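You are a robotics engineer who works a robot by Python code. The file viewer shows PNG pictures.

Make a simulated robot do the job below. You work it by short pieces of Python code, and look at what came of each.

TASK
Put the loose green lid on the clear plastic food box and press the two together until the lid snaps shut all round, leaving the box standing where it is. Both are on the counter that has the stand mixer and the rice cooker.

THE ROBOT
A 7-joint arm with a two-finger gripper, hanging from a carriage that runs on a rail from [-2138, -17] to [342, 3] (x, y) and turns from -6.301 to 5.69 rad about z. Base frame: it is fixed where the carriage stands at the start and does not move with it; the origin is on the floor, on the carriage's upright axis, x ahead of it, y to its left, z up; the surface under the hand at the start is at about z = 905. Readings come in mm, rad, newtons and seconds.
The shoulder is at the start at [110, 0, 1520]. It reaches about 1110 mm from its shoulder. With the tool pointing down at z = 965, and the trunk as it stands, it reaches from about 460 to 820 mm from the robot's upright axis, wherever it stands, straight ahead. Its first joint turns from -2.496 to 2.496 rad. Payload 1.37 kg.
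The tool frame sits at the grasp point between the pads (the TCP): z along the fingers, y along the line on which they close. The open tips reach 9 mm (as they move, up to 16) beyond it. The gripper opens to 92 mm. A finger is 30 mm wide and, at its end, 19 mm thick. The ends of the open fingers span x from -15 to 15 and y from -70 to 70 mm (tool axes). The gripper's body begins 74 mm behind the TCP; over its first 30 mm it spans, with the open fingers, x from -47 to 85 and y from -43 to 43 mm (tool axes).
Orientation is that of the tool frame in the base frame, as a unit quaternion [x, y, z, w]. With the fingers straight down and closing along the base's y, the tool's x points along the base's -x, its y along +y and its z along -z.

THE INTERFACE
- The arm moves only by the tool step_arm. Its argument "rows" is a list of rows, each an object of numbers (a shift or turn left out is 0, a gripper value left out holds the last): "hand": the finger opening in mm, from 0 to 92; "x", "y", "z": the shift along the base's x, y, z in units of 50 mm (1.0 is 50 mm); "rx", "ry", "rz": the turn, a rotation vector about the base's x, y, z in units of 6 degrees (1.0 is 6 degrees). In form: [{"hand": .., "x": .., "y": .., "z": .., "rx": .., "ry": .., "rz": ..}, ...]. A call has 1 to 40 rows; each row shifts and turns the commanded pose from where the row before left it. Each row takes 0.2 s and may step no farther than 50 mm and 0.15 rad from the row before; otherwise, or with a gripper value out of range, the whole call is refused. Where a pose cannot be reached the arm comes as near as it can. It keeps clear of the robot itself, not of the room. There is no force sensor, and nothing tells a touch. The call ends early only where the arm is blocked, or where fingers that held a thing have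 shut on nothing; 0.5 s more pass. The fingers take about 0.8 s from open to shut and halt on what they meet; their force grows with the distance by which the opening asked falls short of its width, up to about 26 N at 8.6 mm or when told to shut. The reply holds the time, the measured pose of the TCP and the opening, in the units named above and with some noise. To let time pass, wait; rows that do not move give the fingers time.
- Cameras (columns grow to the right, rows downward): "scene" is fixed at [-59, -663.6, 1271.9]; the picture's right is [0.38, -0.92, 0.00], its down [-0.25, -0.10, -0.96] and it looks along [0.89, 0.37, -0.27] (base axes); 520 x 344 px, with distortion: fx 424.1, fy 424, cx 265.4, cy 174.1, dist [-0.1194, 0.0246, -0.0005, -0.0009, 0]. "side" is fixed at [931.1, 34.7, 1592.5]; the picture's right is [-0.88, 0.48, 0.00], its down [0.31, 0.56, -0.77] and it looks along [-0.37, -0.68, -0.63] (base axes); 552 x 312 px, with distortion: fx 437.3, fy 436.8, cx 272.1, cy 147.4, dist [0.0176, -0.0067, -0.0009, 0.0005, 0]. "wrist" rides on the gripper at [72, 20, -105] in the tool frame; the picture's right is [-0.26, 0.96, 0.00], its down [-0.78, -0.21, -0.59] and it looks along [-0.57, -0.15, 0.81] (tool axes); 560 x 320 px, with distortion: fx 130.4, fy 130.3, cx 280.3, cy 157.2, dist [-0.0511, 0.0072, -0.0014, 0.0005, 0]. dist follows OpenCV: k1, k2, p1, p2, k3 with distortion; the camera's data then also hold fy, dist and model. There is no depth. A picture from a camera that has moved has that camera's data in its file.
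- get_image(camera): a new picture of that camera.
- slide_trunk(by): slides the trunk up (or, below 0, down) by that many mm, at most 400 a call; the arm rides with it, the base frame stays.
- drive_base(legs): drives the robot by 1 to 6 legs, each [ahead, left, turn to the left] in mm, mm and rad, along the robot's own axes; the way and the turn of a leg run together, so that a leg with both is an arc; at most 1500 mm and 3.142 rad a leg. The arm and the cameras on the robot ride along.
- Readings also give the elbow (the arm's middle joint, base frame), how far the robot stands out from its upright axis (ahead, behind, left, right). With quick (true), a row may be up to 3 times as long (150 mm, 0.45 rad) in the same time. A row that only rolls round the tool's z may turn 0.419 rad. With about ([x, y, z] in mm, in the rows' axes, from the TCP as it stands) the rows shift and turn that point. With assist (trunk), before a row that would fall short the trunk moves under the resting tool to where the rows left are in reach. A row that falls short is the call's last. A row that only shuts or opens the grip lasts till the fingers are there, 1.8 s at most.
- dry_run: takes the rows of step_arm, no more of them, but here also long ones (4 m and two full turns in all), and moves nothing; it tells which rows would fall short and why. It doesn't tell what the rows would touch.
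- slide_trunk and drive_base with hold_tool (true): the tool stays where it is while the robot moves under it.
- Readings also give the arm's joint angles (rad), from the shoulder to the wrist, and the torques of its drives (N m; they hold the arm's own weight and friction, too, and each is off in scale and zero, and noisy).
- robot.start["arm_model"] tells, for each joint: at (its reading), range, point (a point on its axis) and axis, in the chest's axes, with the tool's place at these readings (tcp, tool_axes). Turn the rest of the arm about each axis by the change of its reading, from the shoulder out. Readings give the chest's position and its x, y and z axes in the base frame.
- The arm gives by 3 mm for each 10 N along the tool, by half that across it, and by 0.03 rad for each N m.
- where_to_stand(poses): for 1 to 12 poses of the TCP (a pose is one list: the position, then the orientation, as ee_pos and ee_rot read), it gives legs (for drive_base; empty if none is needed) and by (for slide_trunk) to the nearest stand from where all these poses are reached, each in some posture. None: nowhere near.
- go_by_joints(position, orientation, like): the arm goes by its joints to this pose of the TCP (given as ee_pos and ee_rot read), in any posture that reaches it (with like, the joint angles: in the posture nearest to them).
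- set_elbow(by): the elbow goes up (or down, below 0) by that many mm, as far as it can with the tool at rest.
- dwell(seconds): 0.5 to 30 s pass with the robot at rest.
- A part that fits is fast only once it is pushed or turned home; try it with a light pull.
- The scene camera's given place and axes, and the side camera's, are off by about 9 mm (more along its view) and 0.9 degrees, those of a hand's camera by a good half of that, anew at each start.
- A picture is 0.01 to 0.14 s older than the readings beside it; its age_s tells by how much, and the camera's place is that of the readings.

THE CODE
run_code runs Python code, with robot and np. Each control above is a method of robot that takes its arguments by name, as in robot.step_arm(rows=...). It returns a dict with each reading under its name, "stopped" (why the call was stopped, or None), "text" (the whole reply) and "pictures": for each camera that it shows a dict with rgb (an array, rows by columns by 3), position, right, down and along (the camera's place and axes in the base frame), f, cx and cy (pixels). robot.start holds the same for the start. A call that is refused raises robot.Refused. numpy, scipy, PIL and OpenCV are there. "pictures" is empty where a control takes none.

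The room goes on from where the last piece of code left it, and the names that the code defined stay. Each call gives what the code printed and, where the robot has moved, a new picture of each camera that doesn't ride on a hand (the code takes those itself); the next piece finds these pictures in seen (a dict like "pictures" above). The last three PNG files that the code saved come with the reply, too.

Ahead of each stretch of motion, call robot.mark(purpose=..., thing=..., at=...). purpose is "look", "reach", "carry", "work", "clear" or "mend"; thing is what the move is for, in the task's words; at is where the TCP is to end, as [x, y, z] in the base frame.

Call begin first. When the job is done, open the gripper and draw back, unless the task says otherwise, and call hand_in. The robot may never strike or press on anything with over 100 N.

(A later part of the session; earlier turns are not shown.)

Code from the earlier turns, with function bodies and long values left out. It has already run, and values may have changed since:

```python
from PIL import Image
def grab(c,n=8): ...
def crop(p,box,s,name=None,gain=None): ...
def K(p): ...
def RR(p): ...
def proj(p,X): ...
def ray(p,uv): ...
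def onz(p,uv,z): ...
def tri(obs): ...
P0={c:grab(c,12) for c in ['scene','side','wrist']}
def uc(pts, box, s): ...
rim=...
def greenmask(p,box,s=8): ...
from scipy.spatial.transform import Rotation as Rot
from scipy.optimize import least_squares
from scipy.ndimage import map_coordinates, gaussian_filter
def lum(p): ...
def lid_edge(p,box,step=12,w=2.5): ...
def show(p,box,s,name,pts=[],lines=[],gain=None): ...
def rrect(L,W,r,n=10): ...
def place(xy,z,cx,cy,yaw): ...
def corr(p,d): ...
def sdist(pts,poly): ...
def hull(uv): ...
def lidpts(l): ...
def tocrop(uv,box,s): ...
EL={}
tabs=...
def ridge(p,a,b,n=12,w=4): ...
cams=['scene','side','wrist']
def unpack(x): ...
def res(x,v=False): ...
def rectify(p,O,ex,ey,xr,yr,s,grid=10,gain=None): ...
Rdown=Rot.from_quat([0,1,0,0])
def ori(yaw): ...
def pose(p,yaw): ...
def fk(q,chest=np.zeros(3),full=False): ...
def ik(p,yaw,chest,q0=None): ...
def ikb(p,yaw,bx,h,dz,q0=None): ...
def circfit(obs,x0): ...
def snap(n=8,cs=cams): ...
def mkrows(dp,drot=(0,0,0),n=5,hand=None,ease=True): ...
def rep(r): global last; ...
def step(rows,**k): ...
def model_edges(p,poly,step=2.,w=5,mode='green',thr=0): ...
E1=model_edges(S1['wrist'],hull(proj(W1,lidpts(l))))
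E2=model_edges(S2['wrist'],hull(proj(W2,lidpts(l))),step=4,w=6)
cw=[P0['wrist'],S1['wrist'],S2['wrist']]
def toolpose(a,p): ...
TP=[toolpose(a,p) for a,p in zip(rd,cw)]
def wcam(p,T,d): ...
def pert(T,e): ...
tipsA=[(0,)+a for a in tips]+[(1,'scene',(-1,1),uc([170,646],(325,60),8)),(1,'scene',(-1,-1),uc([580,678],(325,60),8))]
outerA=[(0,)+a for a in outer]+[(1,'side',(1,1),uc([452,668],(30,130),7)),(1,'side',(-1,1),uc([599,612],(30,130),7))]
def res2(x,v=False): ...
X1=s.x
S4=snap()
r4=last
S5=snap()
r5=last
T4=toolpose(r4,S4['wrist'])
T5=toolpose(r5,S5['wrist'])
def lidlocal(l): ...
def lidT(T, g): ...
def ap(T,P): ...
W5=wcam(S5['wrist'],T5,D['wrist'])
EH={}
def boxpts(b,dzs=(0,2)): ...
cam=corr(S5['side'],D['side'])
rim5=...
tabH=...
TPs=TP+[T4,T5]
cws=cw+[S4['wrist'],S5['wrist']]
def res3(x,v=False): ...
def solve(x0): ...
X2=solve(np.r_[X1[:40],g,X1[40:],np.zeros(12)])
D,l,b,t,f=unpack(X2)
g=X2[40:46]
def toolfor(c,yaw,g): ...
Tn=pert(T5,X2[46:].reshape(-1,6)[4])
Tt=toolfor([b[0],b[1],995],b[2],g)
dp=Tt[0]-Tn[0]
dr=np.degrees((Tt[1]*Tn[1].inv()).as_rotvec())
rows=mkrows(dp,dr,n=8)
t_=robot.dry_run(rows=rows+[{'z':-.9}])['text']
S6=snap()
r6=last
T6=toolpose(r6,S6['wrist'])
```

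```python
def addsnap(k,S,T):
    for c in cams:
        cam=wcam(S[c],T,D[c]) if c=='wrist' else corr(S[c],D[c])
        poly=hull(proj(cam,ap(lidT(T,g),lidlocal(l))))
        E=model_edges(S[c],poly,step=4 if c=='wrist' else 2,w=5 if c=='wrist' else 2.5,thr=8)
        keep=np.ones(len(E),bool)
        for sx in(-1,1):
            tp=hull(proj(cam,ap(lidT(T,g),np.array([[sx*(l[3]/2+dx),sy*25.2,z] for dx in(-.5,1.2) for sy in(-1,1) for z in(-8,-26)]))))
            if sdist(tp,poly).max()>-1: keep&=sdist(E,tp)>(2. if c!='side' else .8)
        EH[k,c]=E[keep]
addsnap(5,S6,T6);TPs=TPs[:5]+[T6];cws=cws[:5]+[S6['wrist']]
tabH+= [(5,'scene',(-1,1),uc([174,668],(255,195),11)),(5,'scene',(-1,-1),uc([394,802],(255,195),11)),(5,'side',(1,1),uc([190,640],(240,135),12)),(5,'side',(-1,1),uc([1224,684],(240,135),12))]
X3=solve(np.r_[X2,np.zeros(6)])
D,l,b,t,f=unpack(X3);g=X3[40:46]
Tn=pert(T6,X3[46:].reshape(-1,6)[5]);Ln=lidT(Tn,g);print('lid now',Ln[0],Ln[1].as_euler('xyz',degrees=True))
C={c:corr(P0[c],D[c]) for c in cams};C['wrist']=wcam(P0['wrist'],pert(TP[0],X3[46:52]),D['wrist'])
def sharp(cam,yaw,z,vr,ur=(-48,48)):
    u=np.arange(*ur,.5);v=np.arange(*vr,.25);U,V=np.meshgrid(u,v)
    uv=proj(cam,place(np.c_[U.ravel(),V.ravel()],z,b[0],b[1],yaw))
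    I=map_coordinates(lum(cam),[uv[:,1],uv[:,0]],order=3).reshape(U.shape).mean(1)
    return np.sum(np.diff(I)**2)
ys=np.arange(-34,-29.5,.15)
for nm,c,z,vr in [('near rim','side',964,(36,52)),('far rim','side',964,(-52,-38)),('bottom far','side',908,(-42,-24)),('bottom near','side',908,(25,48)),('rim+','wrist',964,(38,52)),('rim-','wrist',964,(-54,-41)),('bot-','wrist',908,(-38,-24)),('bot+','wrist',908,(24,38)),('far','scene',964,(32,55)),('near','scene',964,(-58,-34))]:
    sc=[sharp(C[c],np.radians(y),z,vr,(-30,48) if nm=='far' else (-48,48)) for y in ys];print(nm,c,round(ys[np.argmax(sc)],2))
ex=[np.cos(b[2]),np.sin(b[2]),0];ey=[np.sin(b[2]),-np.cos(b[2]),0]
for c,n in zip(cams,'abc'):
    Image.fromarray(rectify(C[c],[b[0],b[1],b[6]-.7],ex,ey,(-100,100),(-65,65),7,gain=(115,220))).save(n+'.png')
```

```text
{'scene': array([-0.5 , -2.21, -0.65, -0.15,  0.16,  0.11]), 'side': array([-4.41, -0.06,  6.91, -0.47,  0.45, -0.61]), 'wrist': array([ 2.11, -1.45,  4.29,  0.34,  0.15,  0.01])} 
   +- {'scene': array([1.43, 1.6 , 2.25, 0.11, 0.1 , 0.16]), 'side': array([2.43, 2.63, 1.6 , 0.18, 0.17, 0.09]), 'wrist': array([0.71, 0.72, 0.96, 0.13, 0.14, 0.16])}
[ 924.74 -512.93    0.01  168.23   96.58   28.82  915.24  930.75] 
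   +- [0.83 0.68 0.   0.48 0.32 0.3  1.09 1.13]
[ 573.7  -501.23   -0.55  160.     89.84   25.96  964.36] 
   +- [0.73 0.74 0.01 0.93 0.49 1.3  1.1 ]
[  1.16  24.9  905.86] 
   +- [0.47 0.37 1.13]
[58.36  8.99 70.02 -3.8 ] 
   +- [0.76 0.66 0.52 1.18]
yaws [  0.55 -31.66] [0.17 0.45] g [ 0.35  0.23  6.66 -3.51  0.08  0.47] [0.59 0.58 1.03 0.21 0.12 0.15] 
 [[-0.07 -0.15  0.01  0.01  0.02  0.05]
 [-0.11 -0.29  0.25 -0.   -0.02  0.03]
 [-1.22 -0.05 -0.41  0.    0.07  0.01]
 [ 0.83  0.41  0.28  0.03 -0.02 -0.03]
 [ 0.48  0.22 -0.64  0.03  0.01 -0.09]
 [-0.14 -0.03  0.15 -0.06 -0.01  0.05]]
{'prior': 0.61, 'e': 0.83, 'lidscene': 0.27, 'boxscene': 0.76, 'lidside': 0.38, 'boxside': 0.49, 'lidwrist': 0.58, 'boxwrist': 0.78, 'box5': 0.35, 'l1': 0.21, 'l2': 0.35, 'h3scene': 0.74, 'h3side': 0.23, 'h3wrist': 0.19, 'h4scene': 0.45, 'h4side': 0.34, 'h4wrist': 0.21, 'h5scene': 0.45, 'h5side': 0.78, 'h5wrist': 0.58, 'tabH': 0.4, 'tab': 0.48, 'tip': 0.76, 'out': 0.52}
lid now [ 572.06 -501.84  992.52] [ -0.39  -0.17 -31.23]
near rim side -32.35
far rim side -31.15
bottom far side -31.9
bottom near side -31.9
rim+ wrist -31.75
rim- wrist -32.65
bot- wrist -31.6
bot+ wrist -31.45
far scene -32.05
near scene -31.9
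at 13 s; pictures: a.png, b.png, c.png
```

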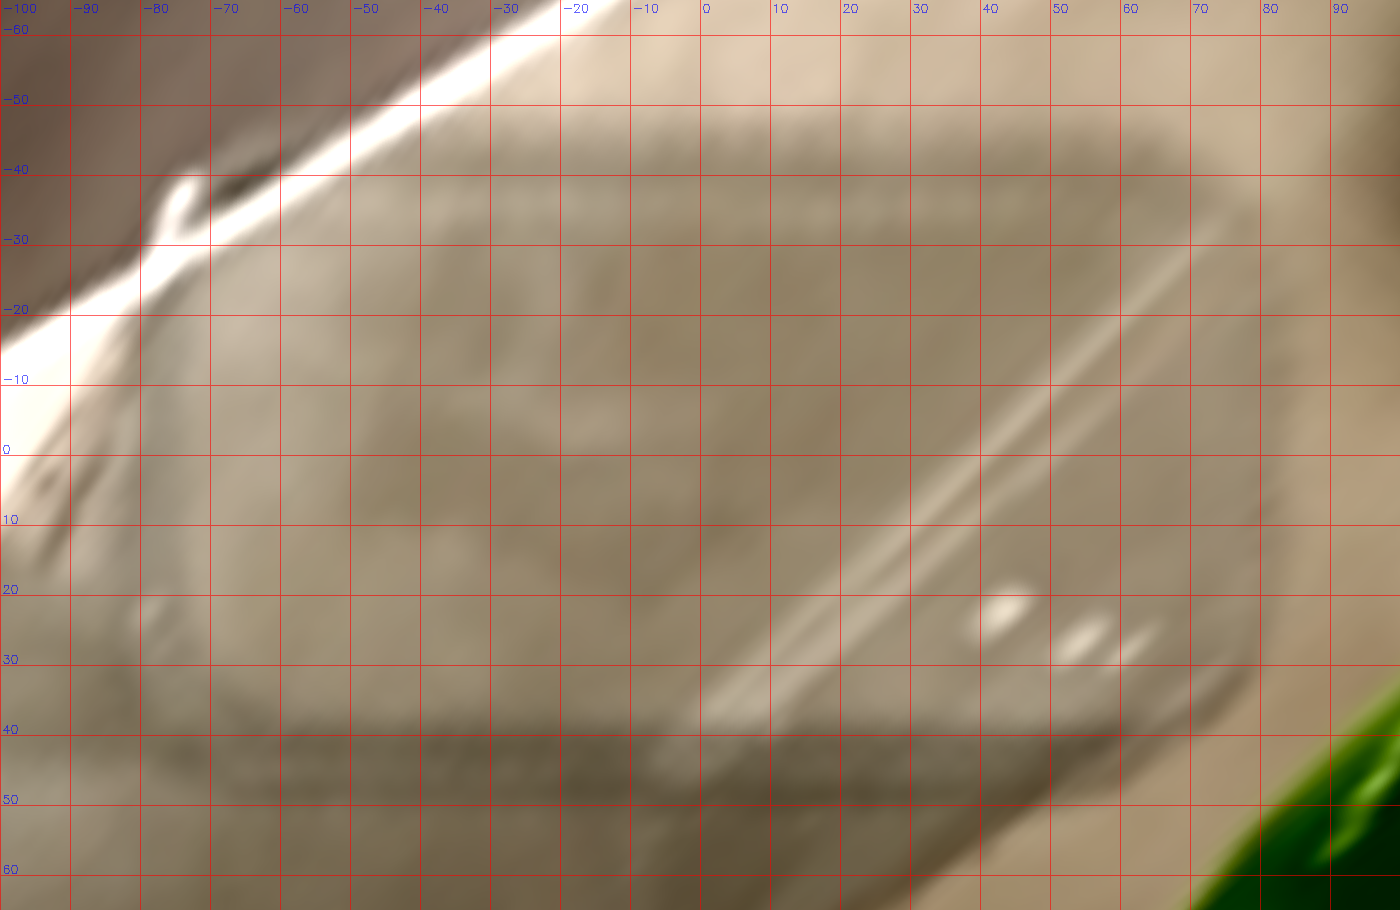

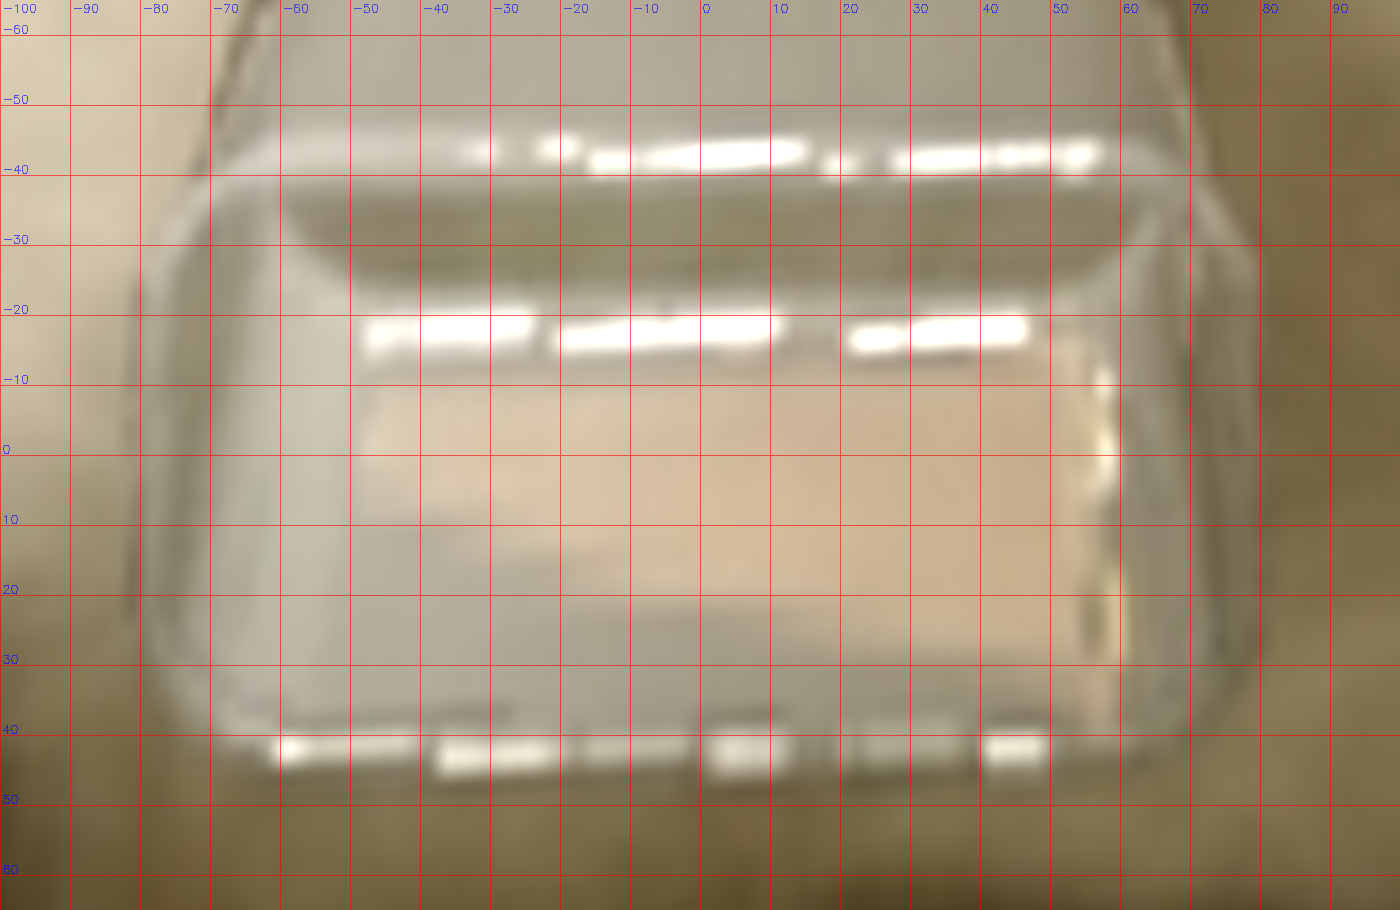

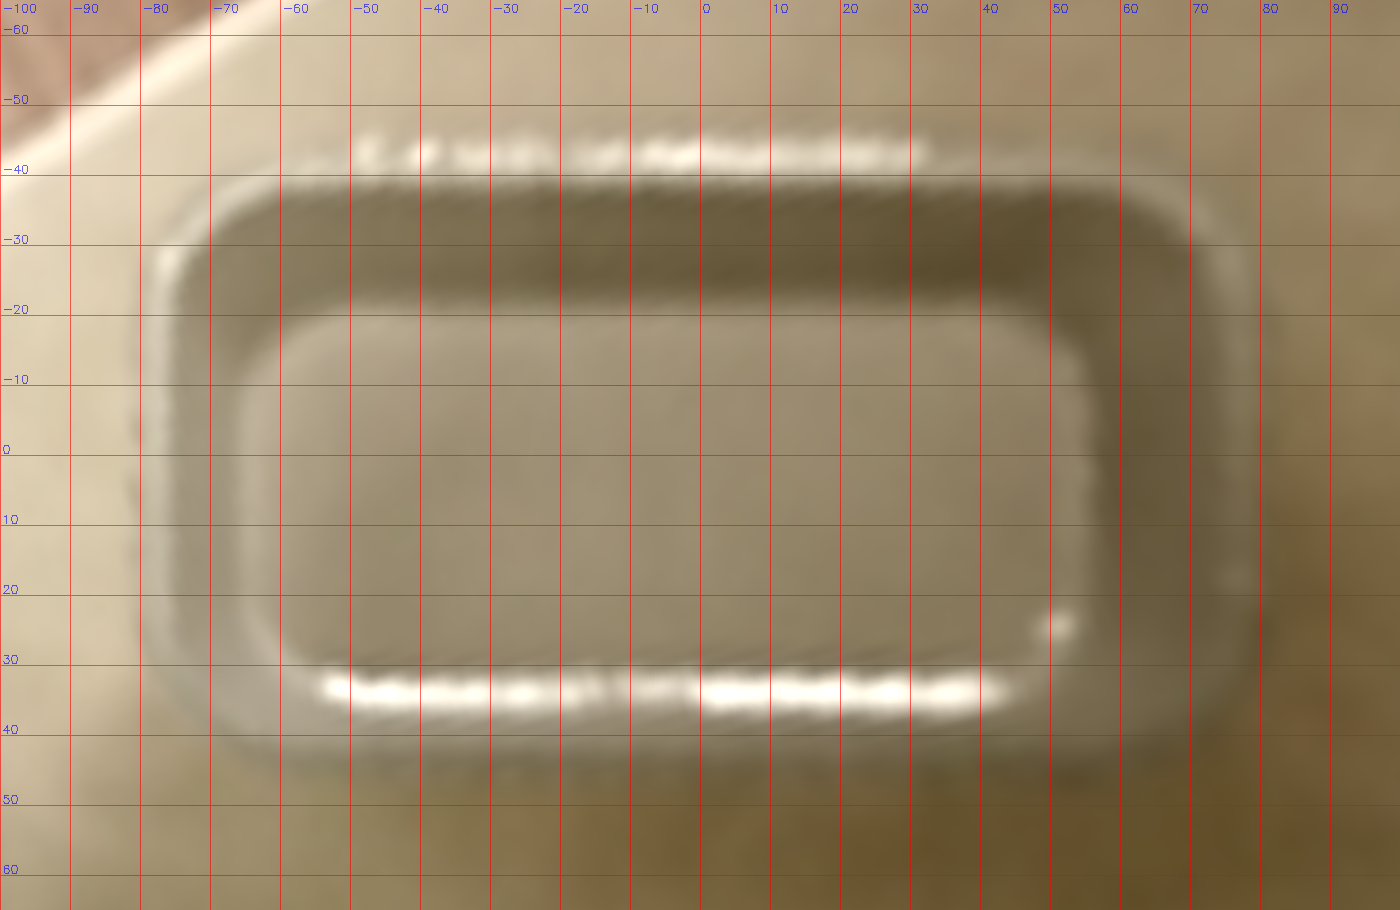

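```python
BX=np.array([573.6,-501.1]);BY=np.radians(-31.85)
def fitlid(S,T,L0,usew=True,verbose=True):
    cs={c:(wcam(S[c],T,D[c]) if c=='wrist' else corr(S[c],D[c])) for c in cams if usew or c!='wrist'}
    LL=lidlocal(l);Lc=L0
    for it in range(2):
        Es={}
        for c,cam in cs.items():
            poly=hull(proj(cam,ap(Lc,LL)))
            E=model_edges(S[c],poly,step=4 if c=='wrist' else 1.5,w=(6 if c=='wrist' else 3)/(1+it*.5),thr=8)
            if len(E)==0: continue
            keep=(E[:,1]>2)
            for sx in(-1,1):
                tp=hull(proj(cam,ap(Lc,np.array([[sx*(l[3]/2+dx),sy*25.2,z] for dx in(-.5,1.2) for sy in(-1,1) for z in(-8,-25)]))))
                if sdist(tp,poly).max()>.3: keep&=sdist(E,tp)>(2. if c!='side' else .6)
            Es[c]=E[keep]
        def r(e): return np.concatenate([sdist(Es[c],hull(proj(cs[c],ap(pert(Lc,e),LL))))/(1. if c=='wrist' else .25) for c in Es])
        s=least_squares(r,np.zeros(6)+1e-3,loss='cauchy',diff_step=None);Lc=pert(Lc,s.x)
    if verbose: print('lid',Lc[0],Lc[1].as_euler('xyz',degrees=True),'n',{c:len(E) for c,E in Es.items()},'med',np.median(abs(s.fun)).round(2))
    return Lc
_=fitlid(S6,T6,Ln);_=fitlid(S6,T6,Ln,False)
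Tt=toolfor([*BX,982],BY,g)
dp=Tt[0]-Tn[0];dr=np.degrees((Tt[1]*Tn[1].inv()).as_rotvec());print(Tt[0],dp,dr)
step(mkrows([dp[0],dp[1],-2],dr,n=1)+mkrows([0,0,dp[2]+2],n=2))
S7=snap();r7=last;T7=toolpose(r7,S7['wrist'])
L7=fitlid(S7,T7,lidT(T7,g));_=fitlid(S7,T7,L7,False)
def views(S):
    crop(S['wrist'],(150,0,410,250),4,'a.png')
    crop(S['scene'],(255,195,385,305),10,'b.png')
    crop(S['side'],(240,135,360,225),10,'c.png')
views(S7)
```

```text
lid [ 572.09 -501.74  992.56] [ -0.49  -0.27 -31.15] n {'scene': 81, 'side': 93, 'wrist': 70} med 0.35
lid [ 571.97 -501.73  992.58] [ -0.55  -0.29 -31.06] n {'scene': 80, 'side': 92} med 0.39
[ 573.41 -500.77  975.33] [  1.55   0.79 -10.52] [ 0.42 -0.06 -0.62]
t 14.5 pos [573.3, -499.9, 978.2] eul [  3.73  -0.11 -32.41] w 94.6 stopped None 
 q [0.091, 0.562, 0.567, -0.002, -0.051, -0.55, -0.642] tq [1.33, 14.73, -2.55, 3.54, 0.14, -0.24, 0.04] chest [58.2, 0.1, 1339.3]
lid [ 572.97 -501.38  984.31] [  0.57   0.03 -32.29] n {'scene': 81, 'side': 90, 'wrist': 73} med 0.41
lid [ 573.11 -501.61  984.24] [  0.4    0.01 -32.08] n {'scene': 81, 'side': 92} med 0.44
at 14 s; pictures: scene, side, a.png, b.png, c.png
```

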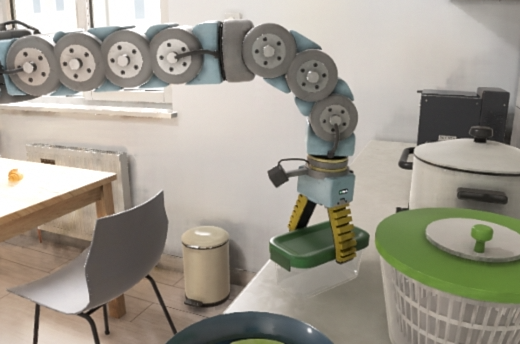

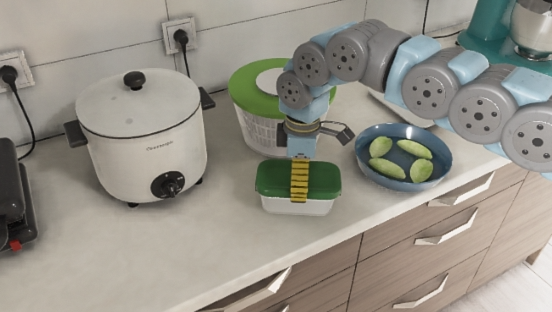

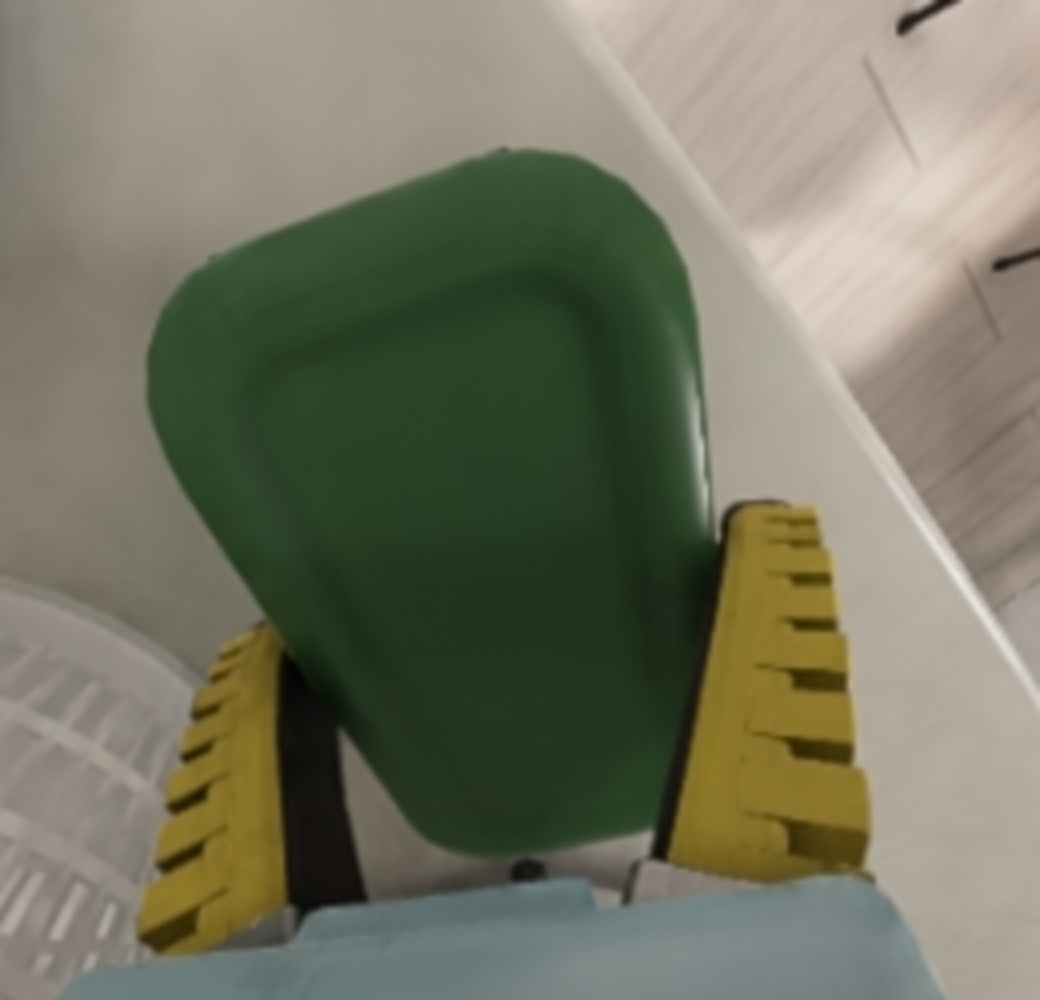

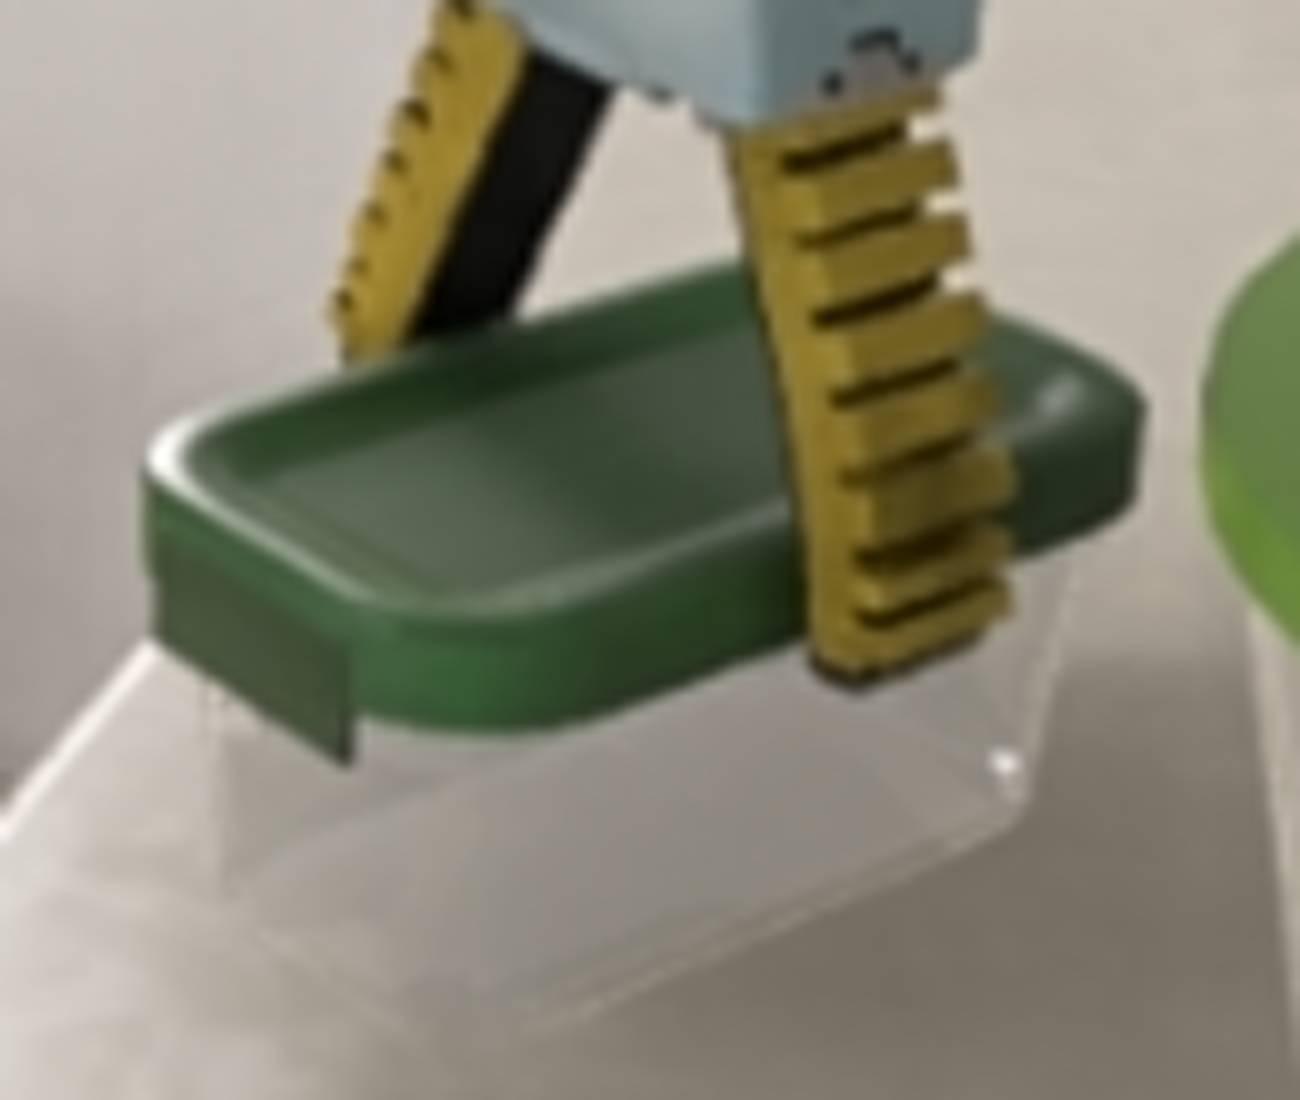

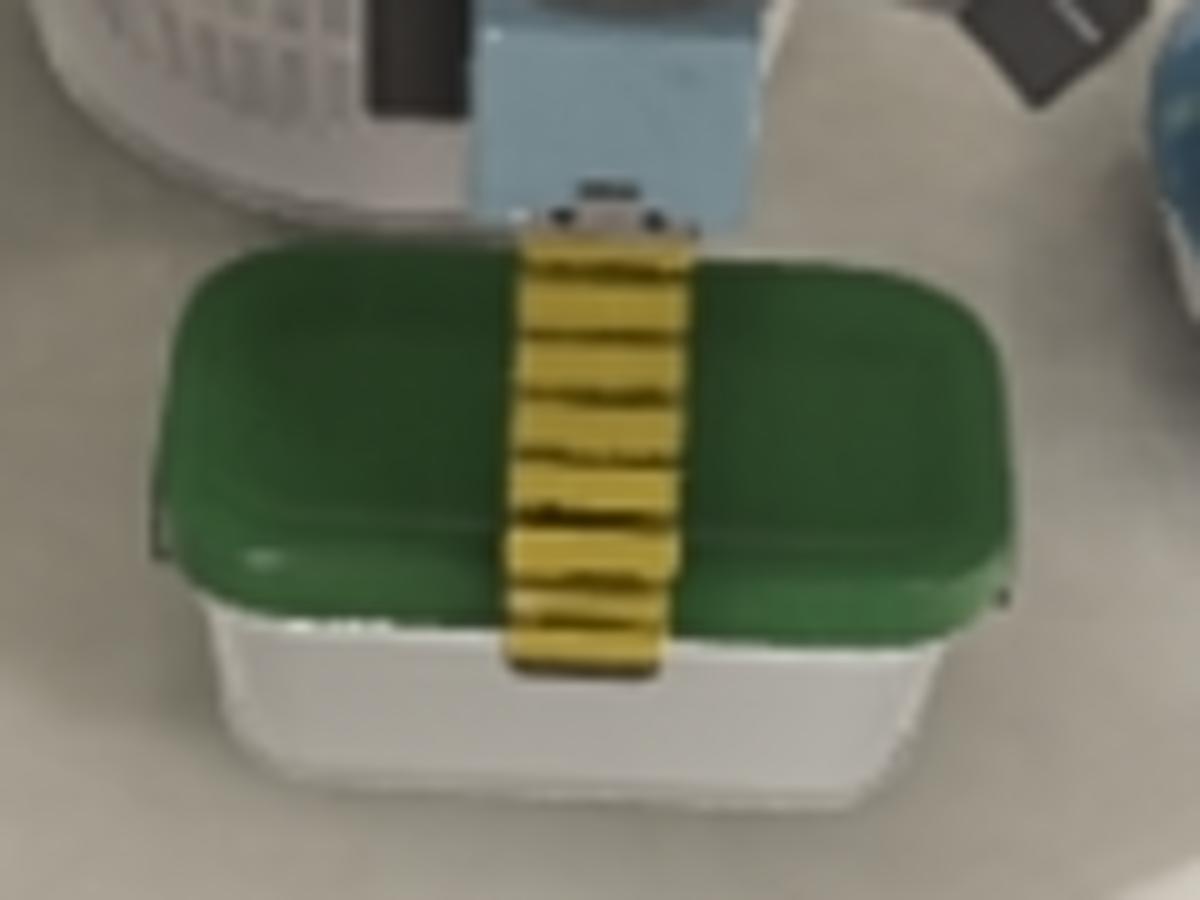

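```python
def force(r,r0):
    P,R,pts,axs=fk(r['joint angles'],np.zeros(3),True)
    J=np.array([np.cross(a,P-p) for a,p in zip(axs,pts)])/1000
    dt=np.array(r['joint torques'])-r0['joint torques']
    w=1/np.array([.6,.8,.7,.5,.1,.1,.1])
    return np.linalg.lstsq(J*w[:,None],-dt*w,rcond=None)[0],J[:,2]
step(mkrows([.5,.3,-3],[-.15,.1,.2],n=1)+mkrows([0,0,-14],n=4,ease=False))
S8=snap();r8=last;T8=toolpose(r8,S8['wrist']);print(force(r8,r7))
L8=fitlid(S8,T8,lidT(T8,g));_=fitlid(S8,T8,L8,False);views(S8)
```

```text
t 15.7 pos [574.8, -501.5, 966.3] eul [  4.06  -0.01 -32.41] w 97.6 stopped None 
 q [0.108, 0.559, 0.557, -0.012, -0.04, -0.538, -0.639] tq [1.86, -2.39, -0.93, -8.28, -0.36, 0.39, 0.1] chest [60.2, -0.3, 1338.2]
(array([ 0.48,  0.46, 16.33]), array([-0.  ,  1.04, -0.08,  0.74,  0.02, -0.03, -0.  ]))
lid [ 575.35 -500.97  977.54] [ -4.77   3.48 -32.09] n {'scene': 74, 'side': 90, 'wrist': 72} med 0.55
lid [ 575.53 -500.83  977.47] [ -4.66   3.46 -32.36] n {'scene': 72, 'side': 89} med 0.38
at 16 s; pictures: scene, side, a.png, b.png, c.png
```

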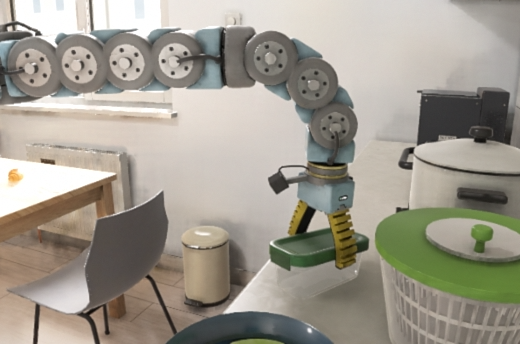

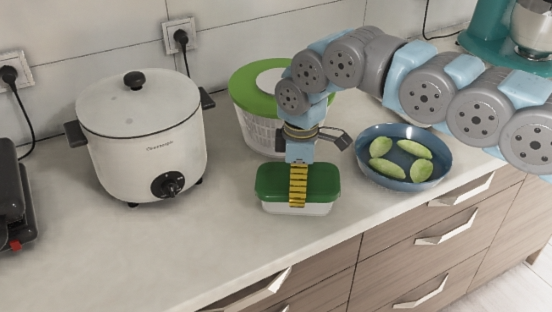

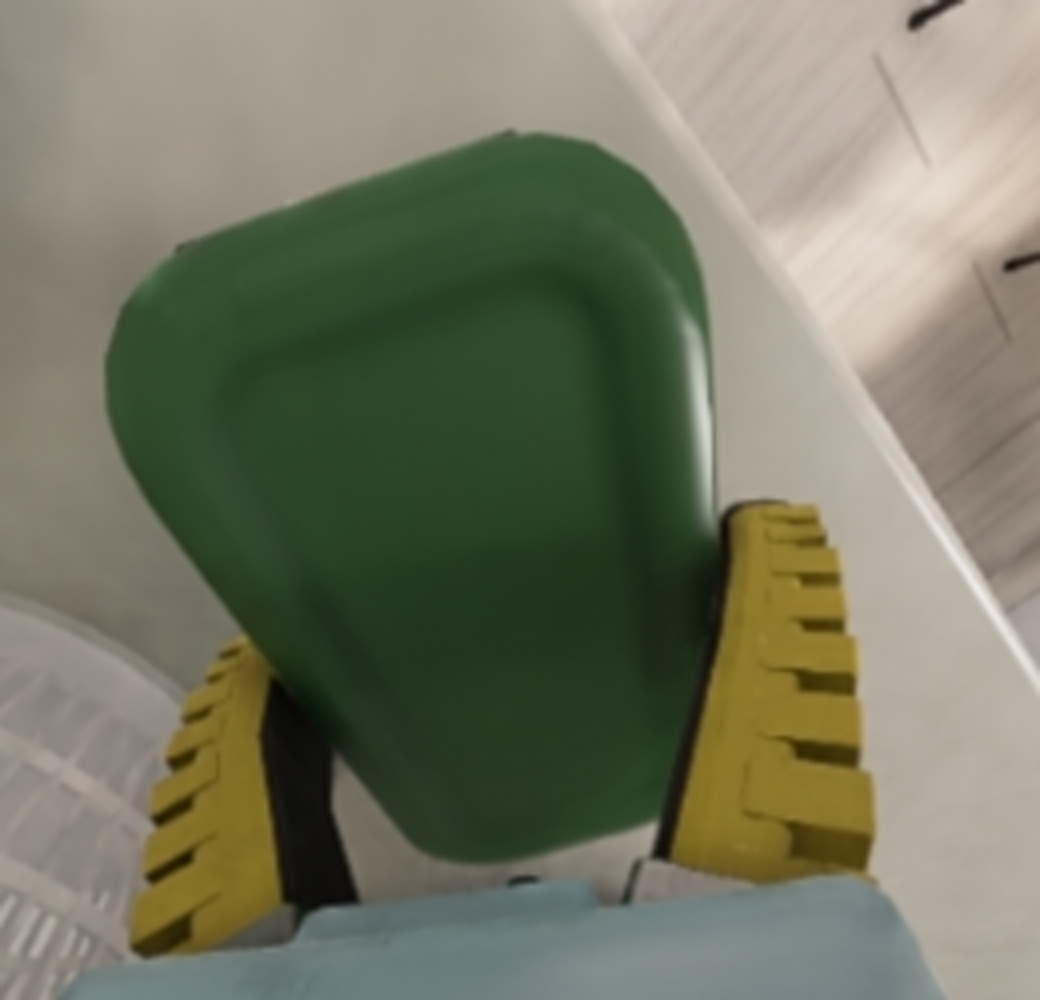

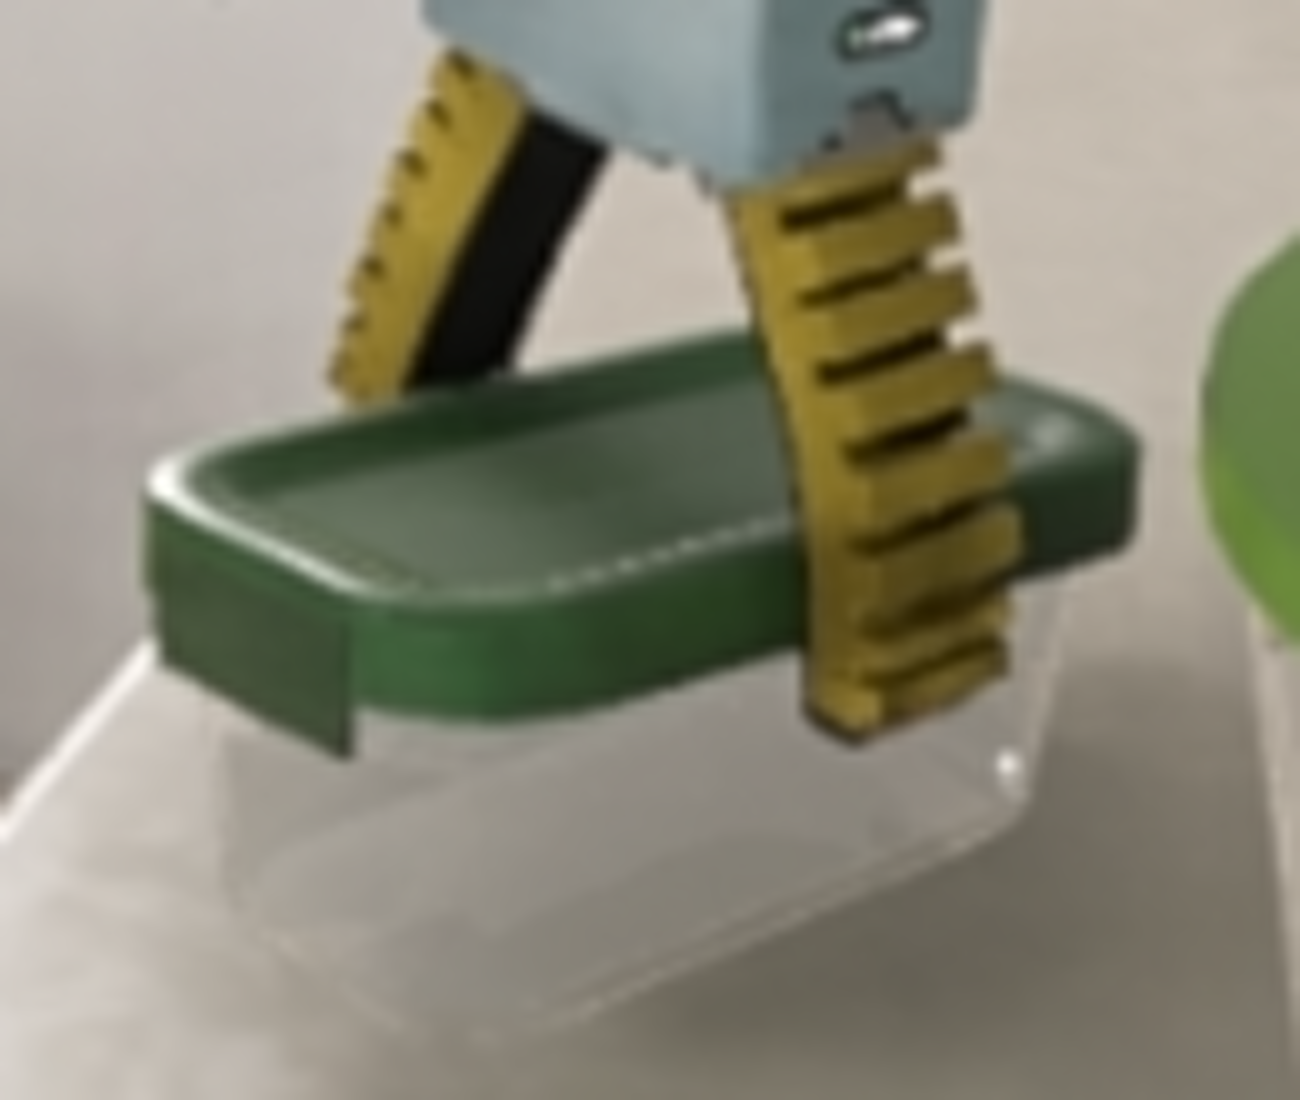

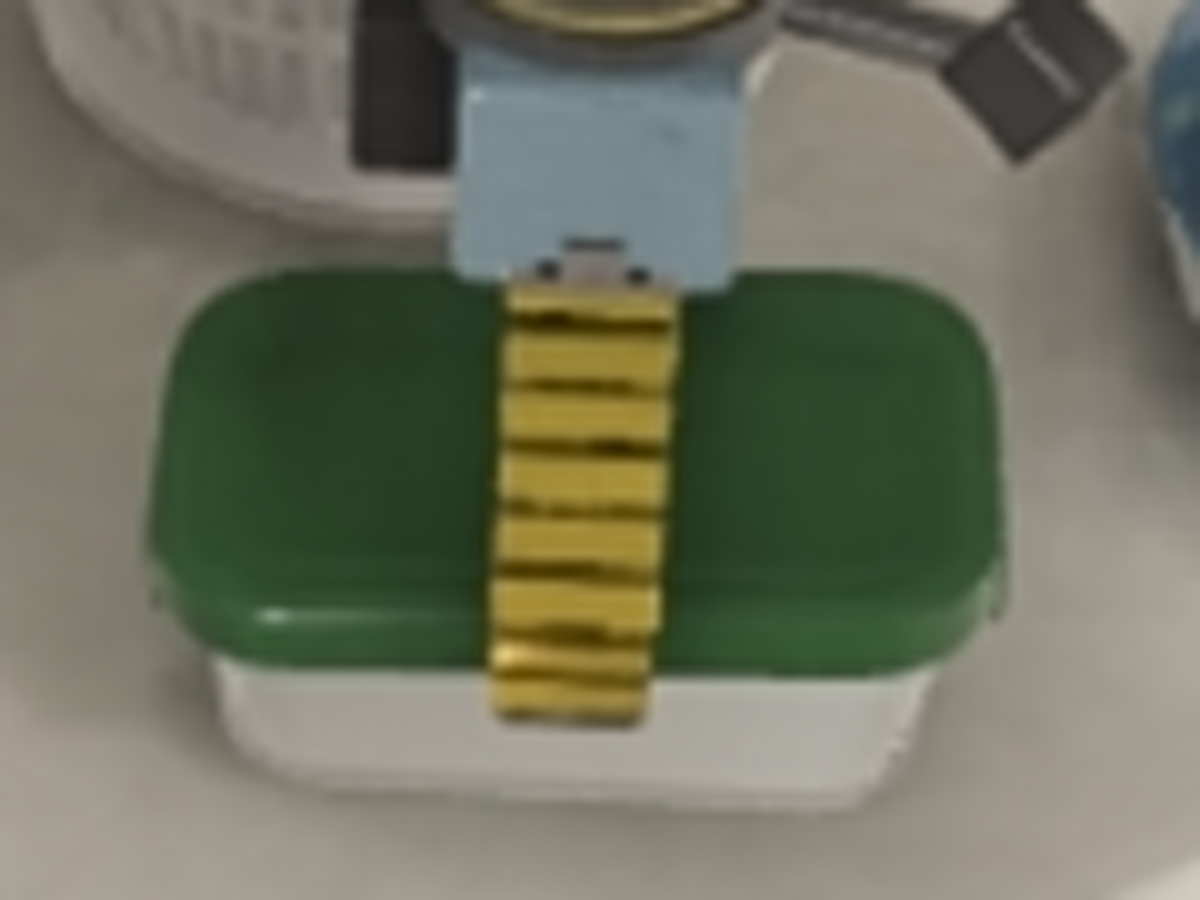

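```python
def cmp(Ss,c,box,s,name,gain):
    ims=[]
    for S in Ss:
        p=dict(S[c]);L=lum(p);x0,y0,x1,y1=box
        p['rgb']=np.repeat((L-np.median(L[y0:y1,x0:x1])+160)[...,None],3,2)
        a=crop(p,box,s,gain=gain).copy();a[:,::s*10]=(255,0,0);a[::s*10]=(255,0,0);ims.append(a)
    Image.fromarray(np.vstack(ims)).save(name)
cmp([P0,S7,S8],'side',(250,190,350,222),14,'a.png',(125,195))
cmp([P0,S7,S8],'scene',(265,255,375,302),11,'b.png',(125,195))
Bi=Rot.from_euler('z',BY).inv()
for nm,L_ in [('L7',L7),('L8',L8)]:
    print(nm)
    for pnt in [(-84.1,0),(-75.7,-39.9),(-55,-48.3),(0,-48.3),(55,-48.3),(75.7,-39.9),(84.1,0),(75.7,39.9),(0,48.3),(-75.7,39.9)]:
        print(pnt,Bi.apply(ap(L_,[*pnt,-15.5])-[*BX,964.4])-[*pnt,0])
```

```text
L7
(-84.1, 0) [-0.39  0.24  4.45]
(-75.7, -39.9) [-0.7   0.18  4.05]
(-55, -48.3) [-0.76  0.02  3.96]
(0, -48.3) [-0.77 -0.41  3.93]
(55, -48.3) [-0.77 -0.84  3.9 ]
(75.7, -39.9) [-0.7  -1.    3.97]
(84.1, 0) [-0.39 -1.07  4.36]
(75.7, 39.9) [-0.08 -1.    4.76]
(0, 48.3) [-0.02 -0.42  4.88]
(-75.7, 39.9) [-0.08  0.17  4.84]
L8
(-84.1, 0) [0.63 0.1  2.83]
(-75.7, -39.9) [0.65 0.2  5.64]
(-55, -48.3) [0.62 0.14 5.08]
(0, -48.3) [ 0.52 -0.09  1.74]
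(55, -48.3) [ 0.41 -0.32 -1.61]
(75.7, -39.9) [ 0.37 -0.43 -3.56]
(84.1, 0) [ 0.32 -0.6  -7.39]
(75.7, 39.9) [  0.3   -0.71 -10.19]
(0, 48.3) [ 0.43 -0.42 -6.29]
(-75.7, 39.9) [ 0.58 -0.07 -0.99]
at 16 s; pictures: a.png, b.png
```

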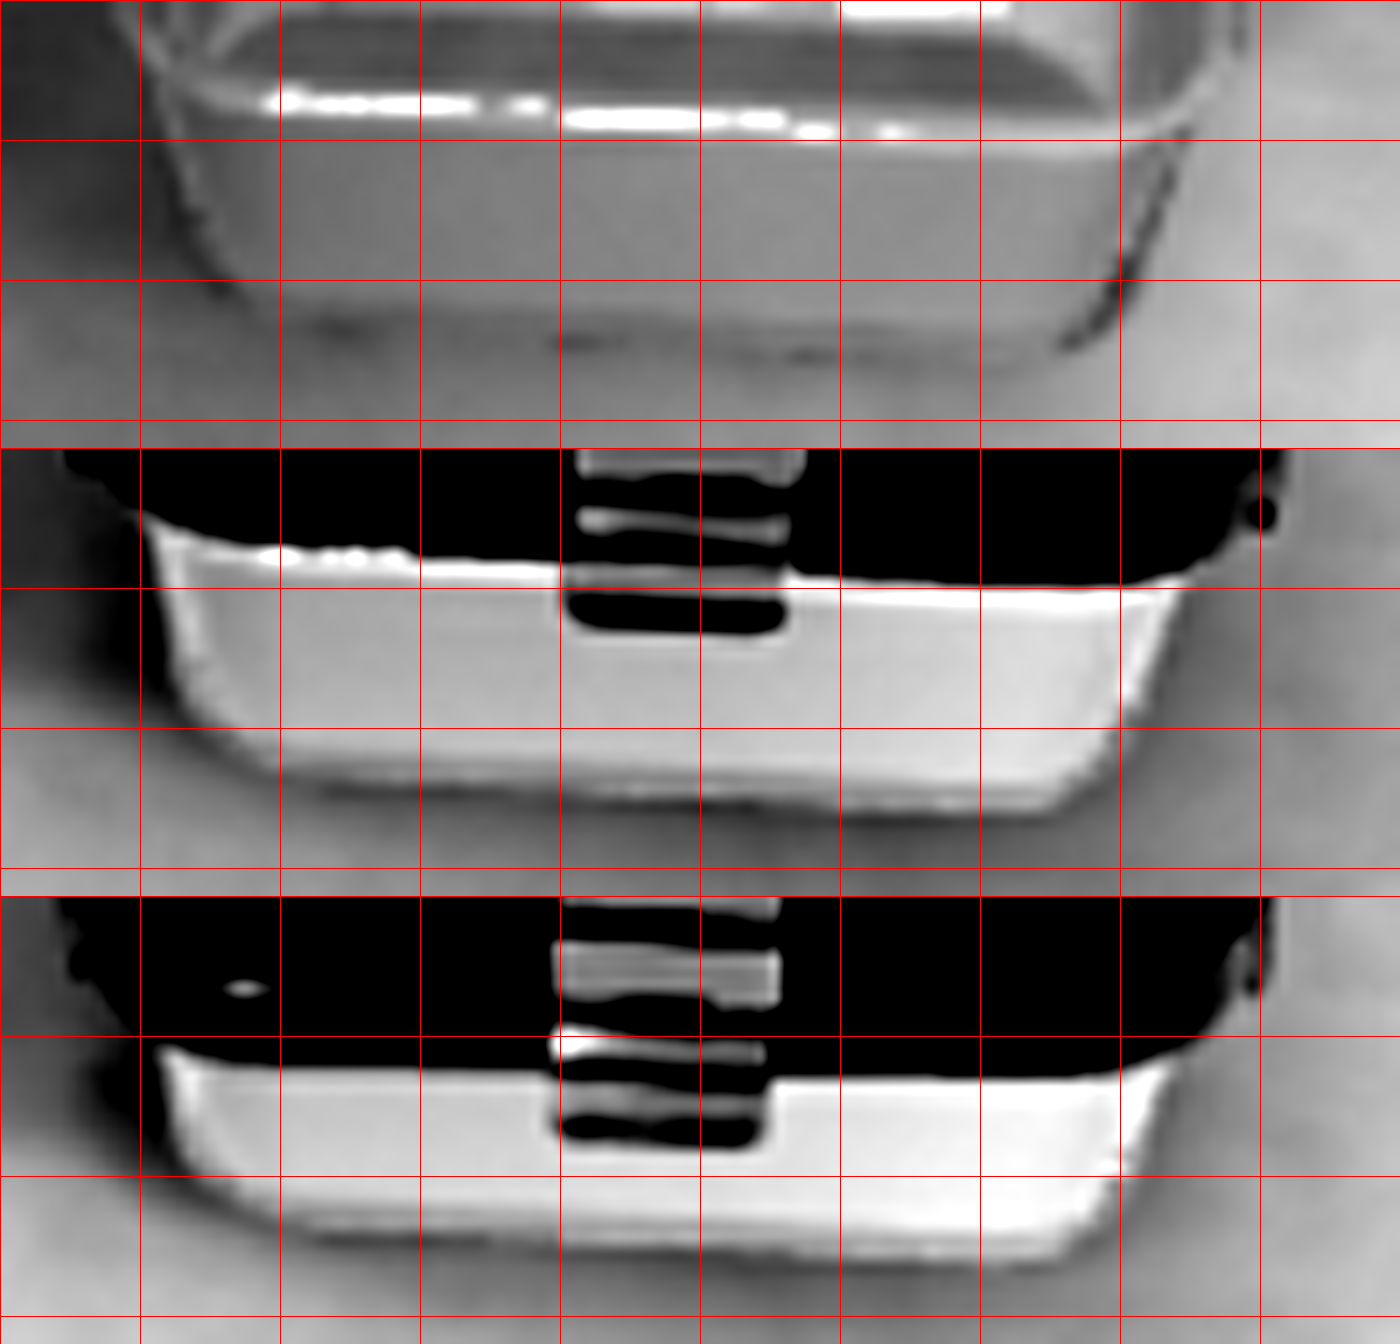

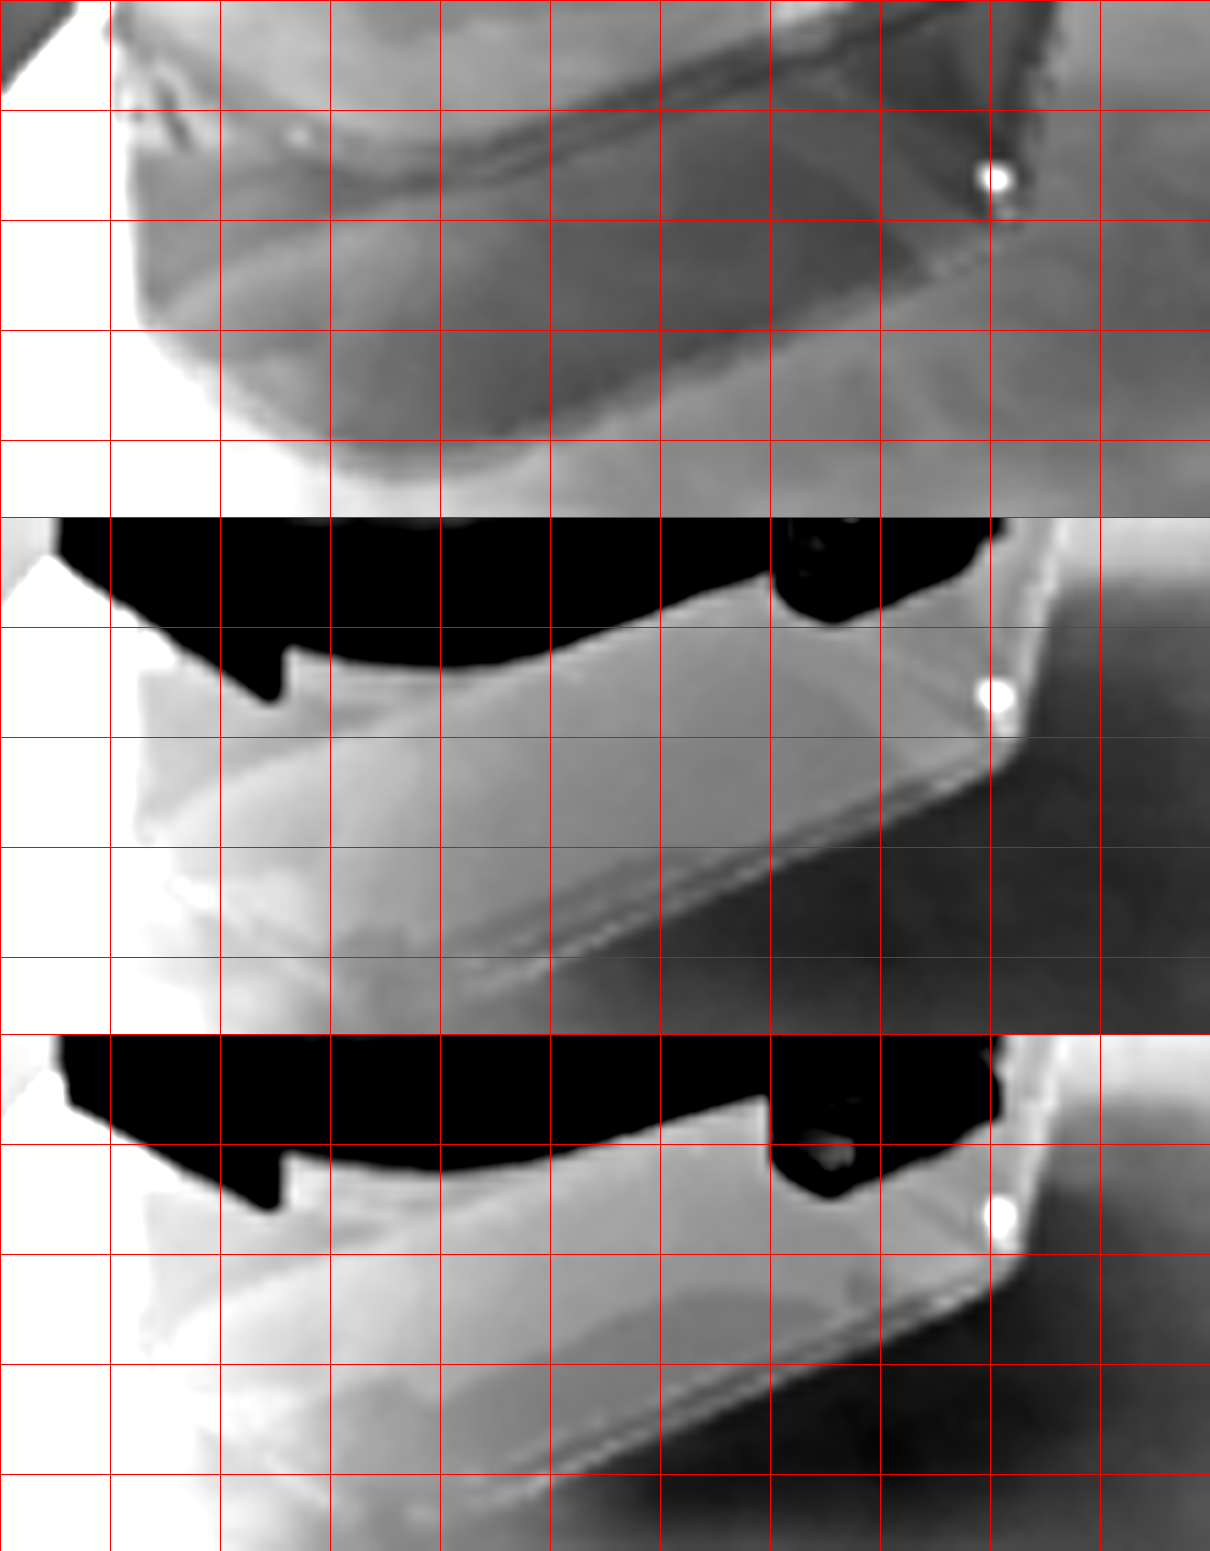

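```python
robot.mark(purpose='clear',thing='green lid',at=[574,-501,990])
axl=np.array([np.cos(BY),np.sin(BY),0])
step([{'z':5/50},{'hand':92}]+mkrows([0,0,24],-3.6*axl,n=4))
S9=snap();r9=last;T9=toolpose(r9,S9['wrist']);print(force(r9,r7))
Lg=(np.array([*BX,976.]),Rot.from_euler('z',BY))
L9=fitlid(S9,T9,Lg,False);L9=fitlid(S9,T9,L9);views(S9)
```

```text
t 17.4 pos [574.2, -500.2, 990.6] eul [  0.     0.   -32.41] w 92.0 stopped None 
 q [0.024, 0.55, 0.588, 0.021, -0.073, -0.56, -0.627] tq [0.87, 13.5, -2.55, 3.43, -0.06, -0.29, -0.03] chest [58.0, 1.2, 1339.4]
(array([0.48, 0.11, 0.35]), array([-0.  ,  0.94, -0.07,  0.83,  0.  ,  0.  ,  0.  ]))
lid [ 575.83 -497.67  977.48] [ -7.41   0.96 -32.56] n {'scene': 91, 'side': 107} med 0.33
lid [ 575.79 -497.76  977.5 ] [ -7.47   0.95 -32.43] n {'scene': 91, 'side': 107, 'wrist': 76} med 0.39
at 17 s; pictures: scene, side, a.png, b.png, c.png
```

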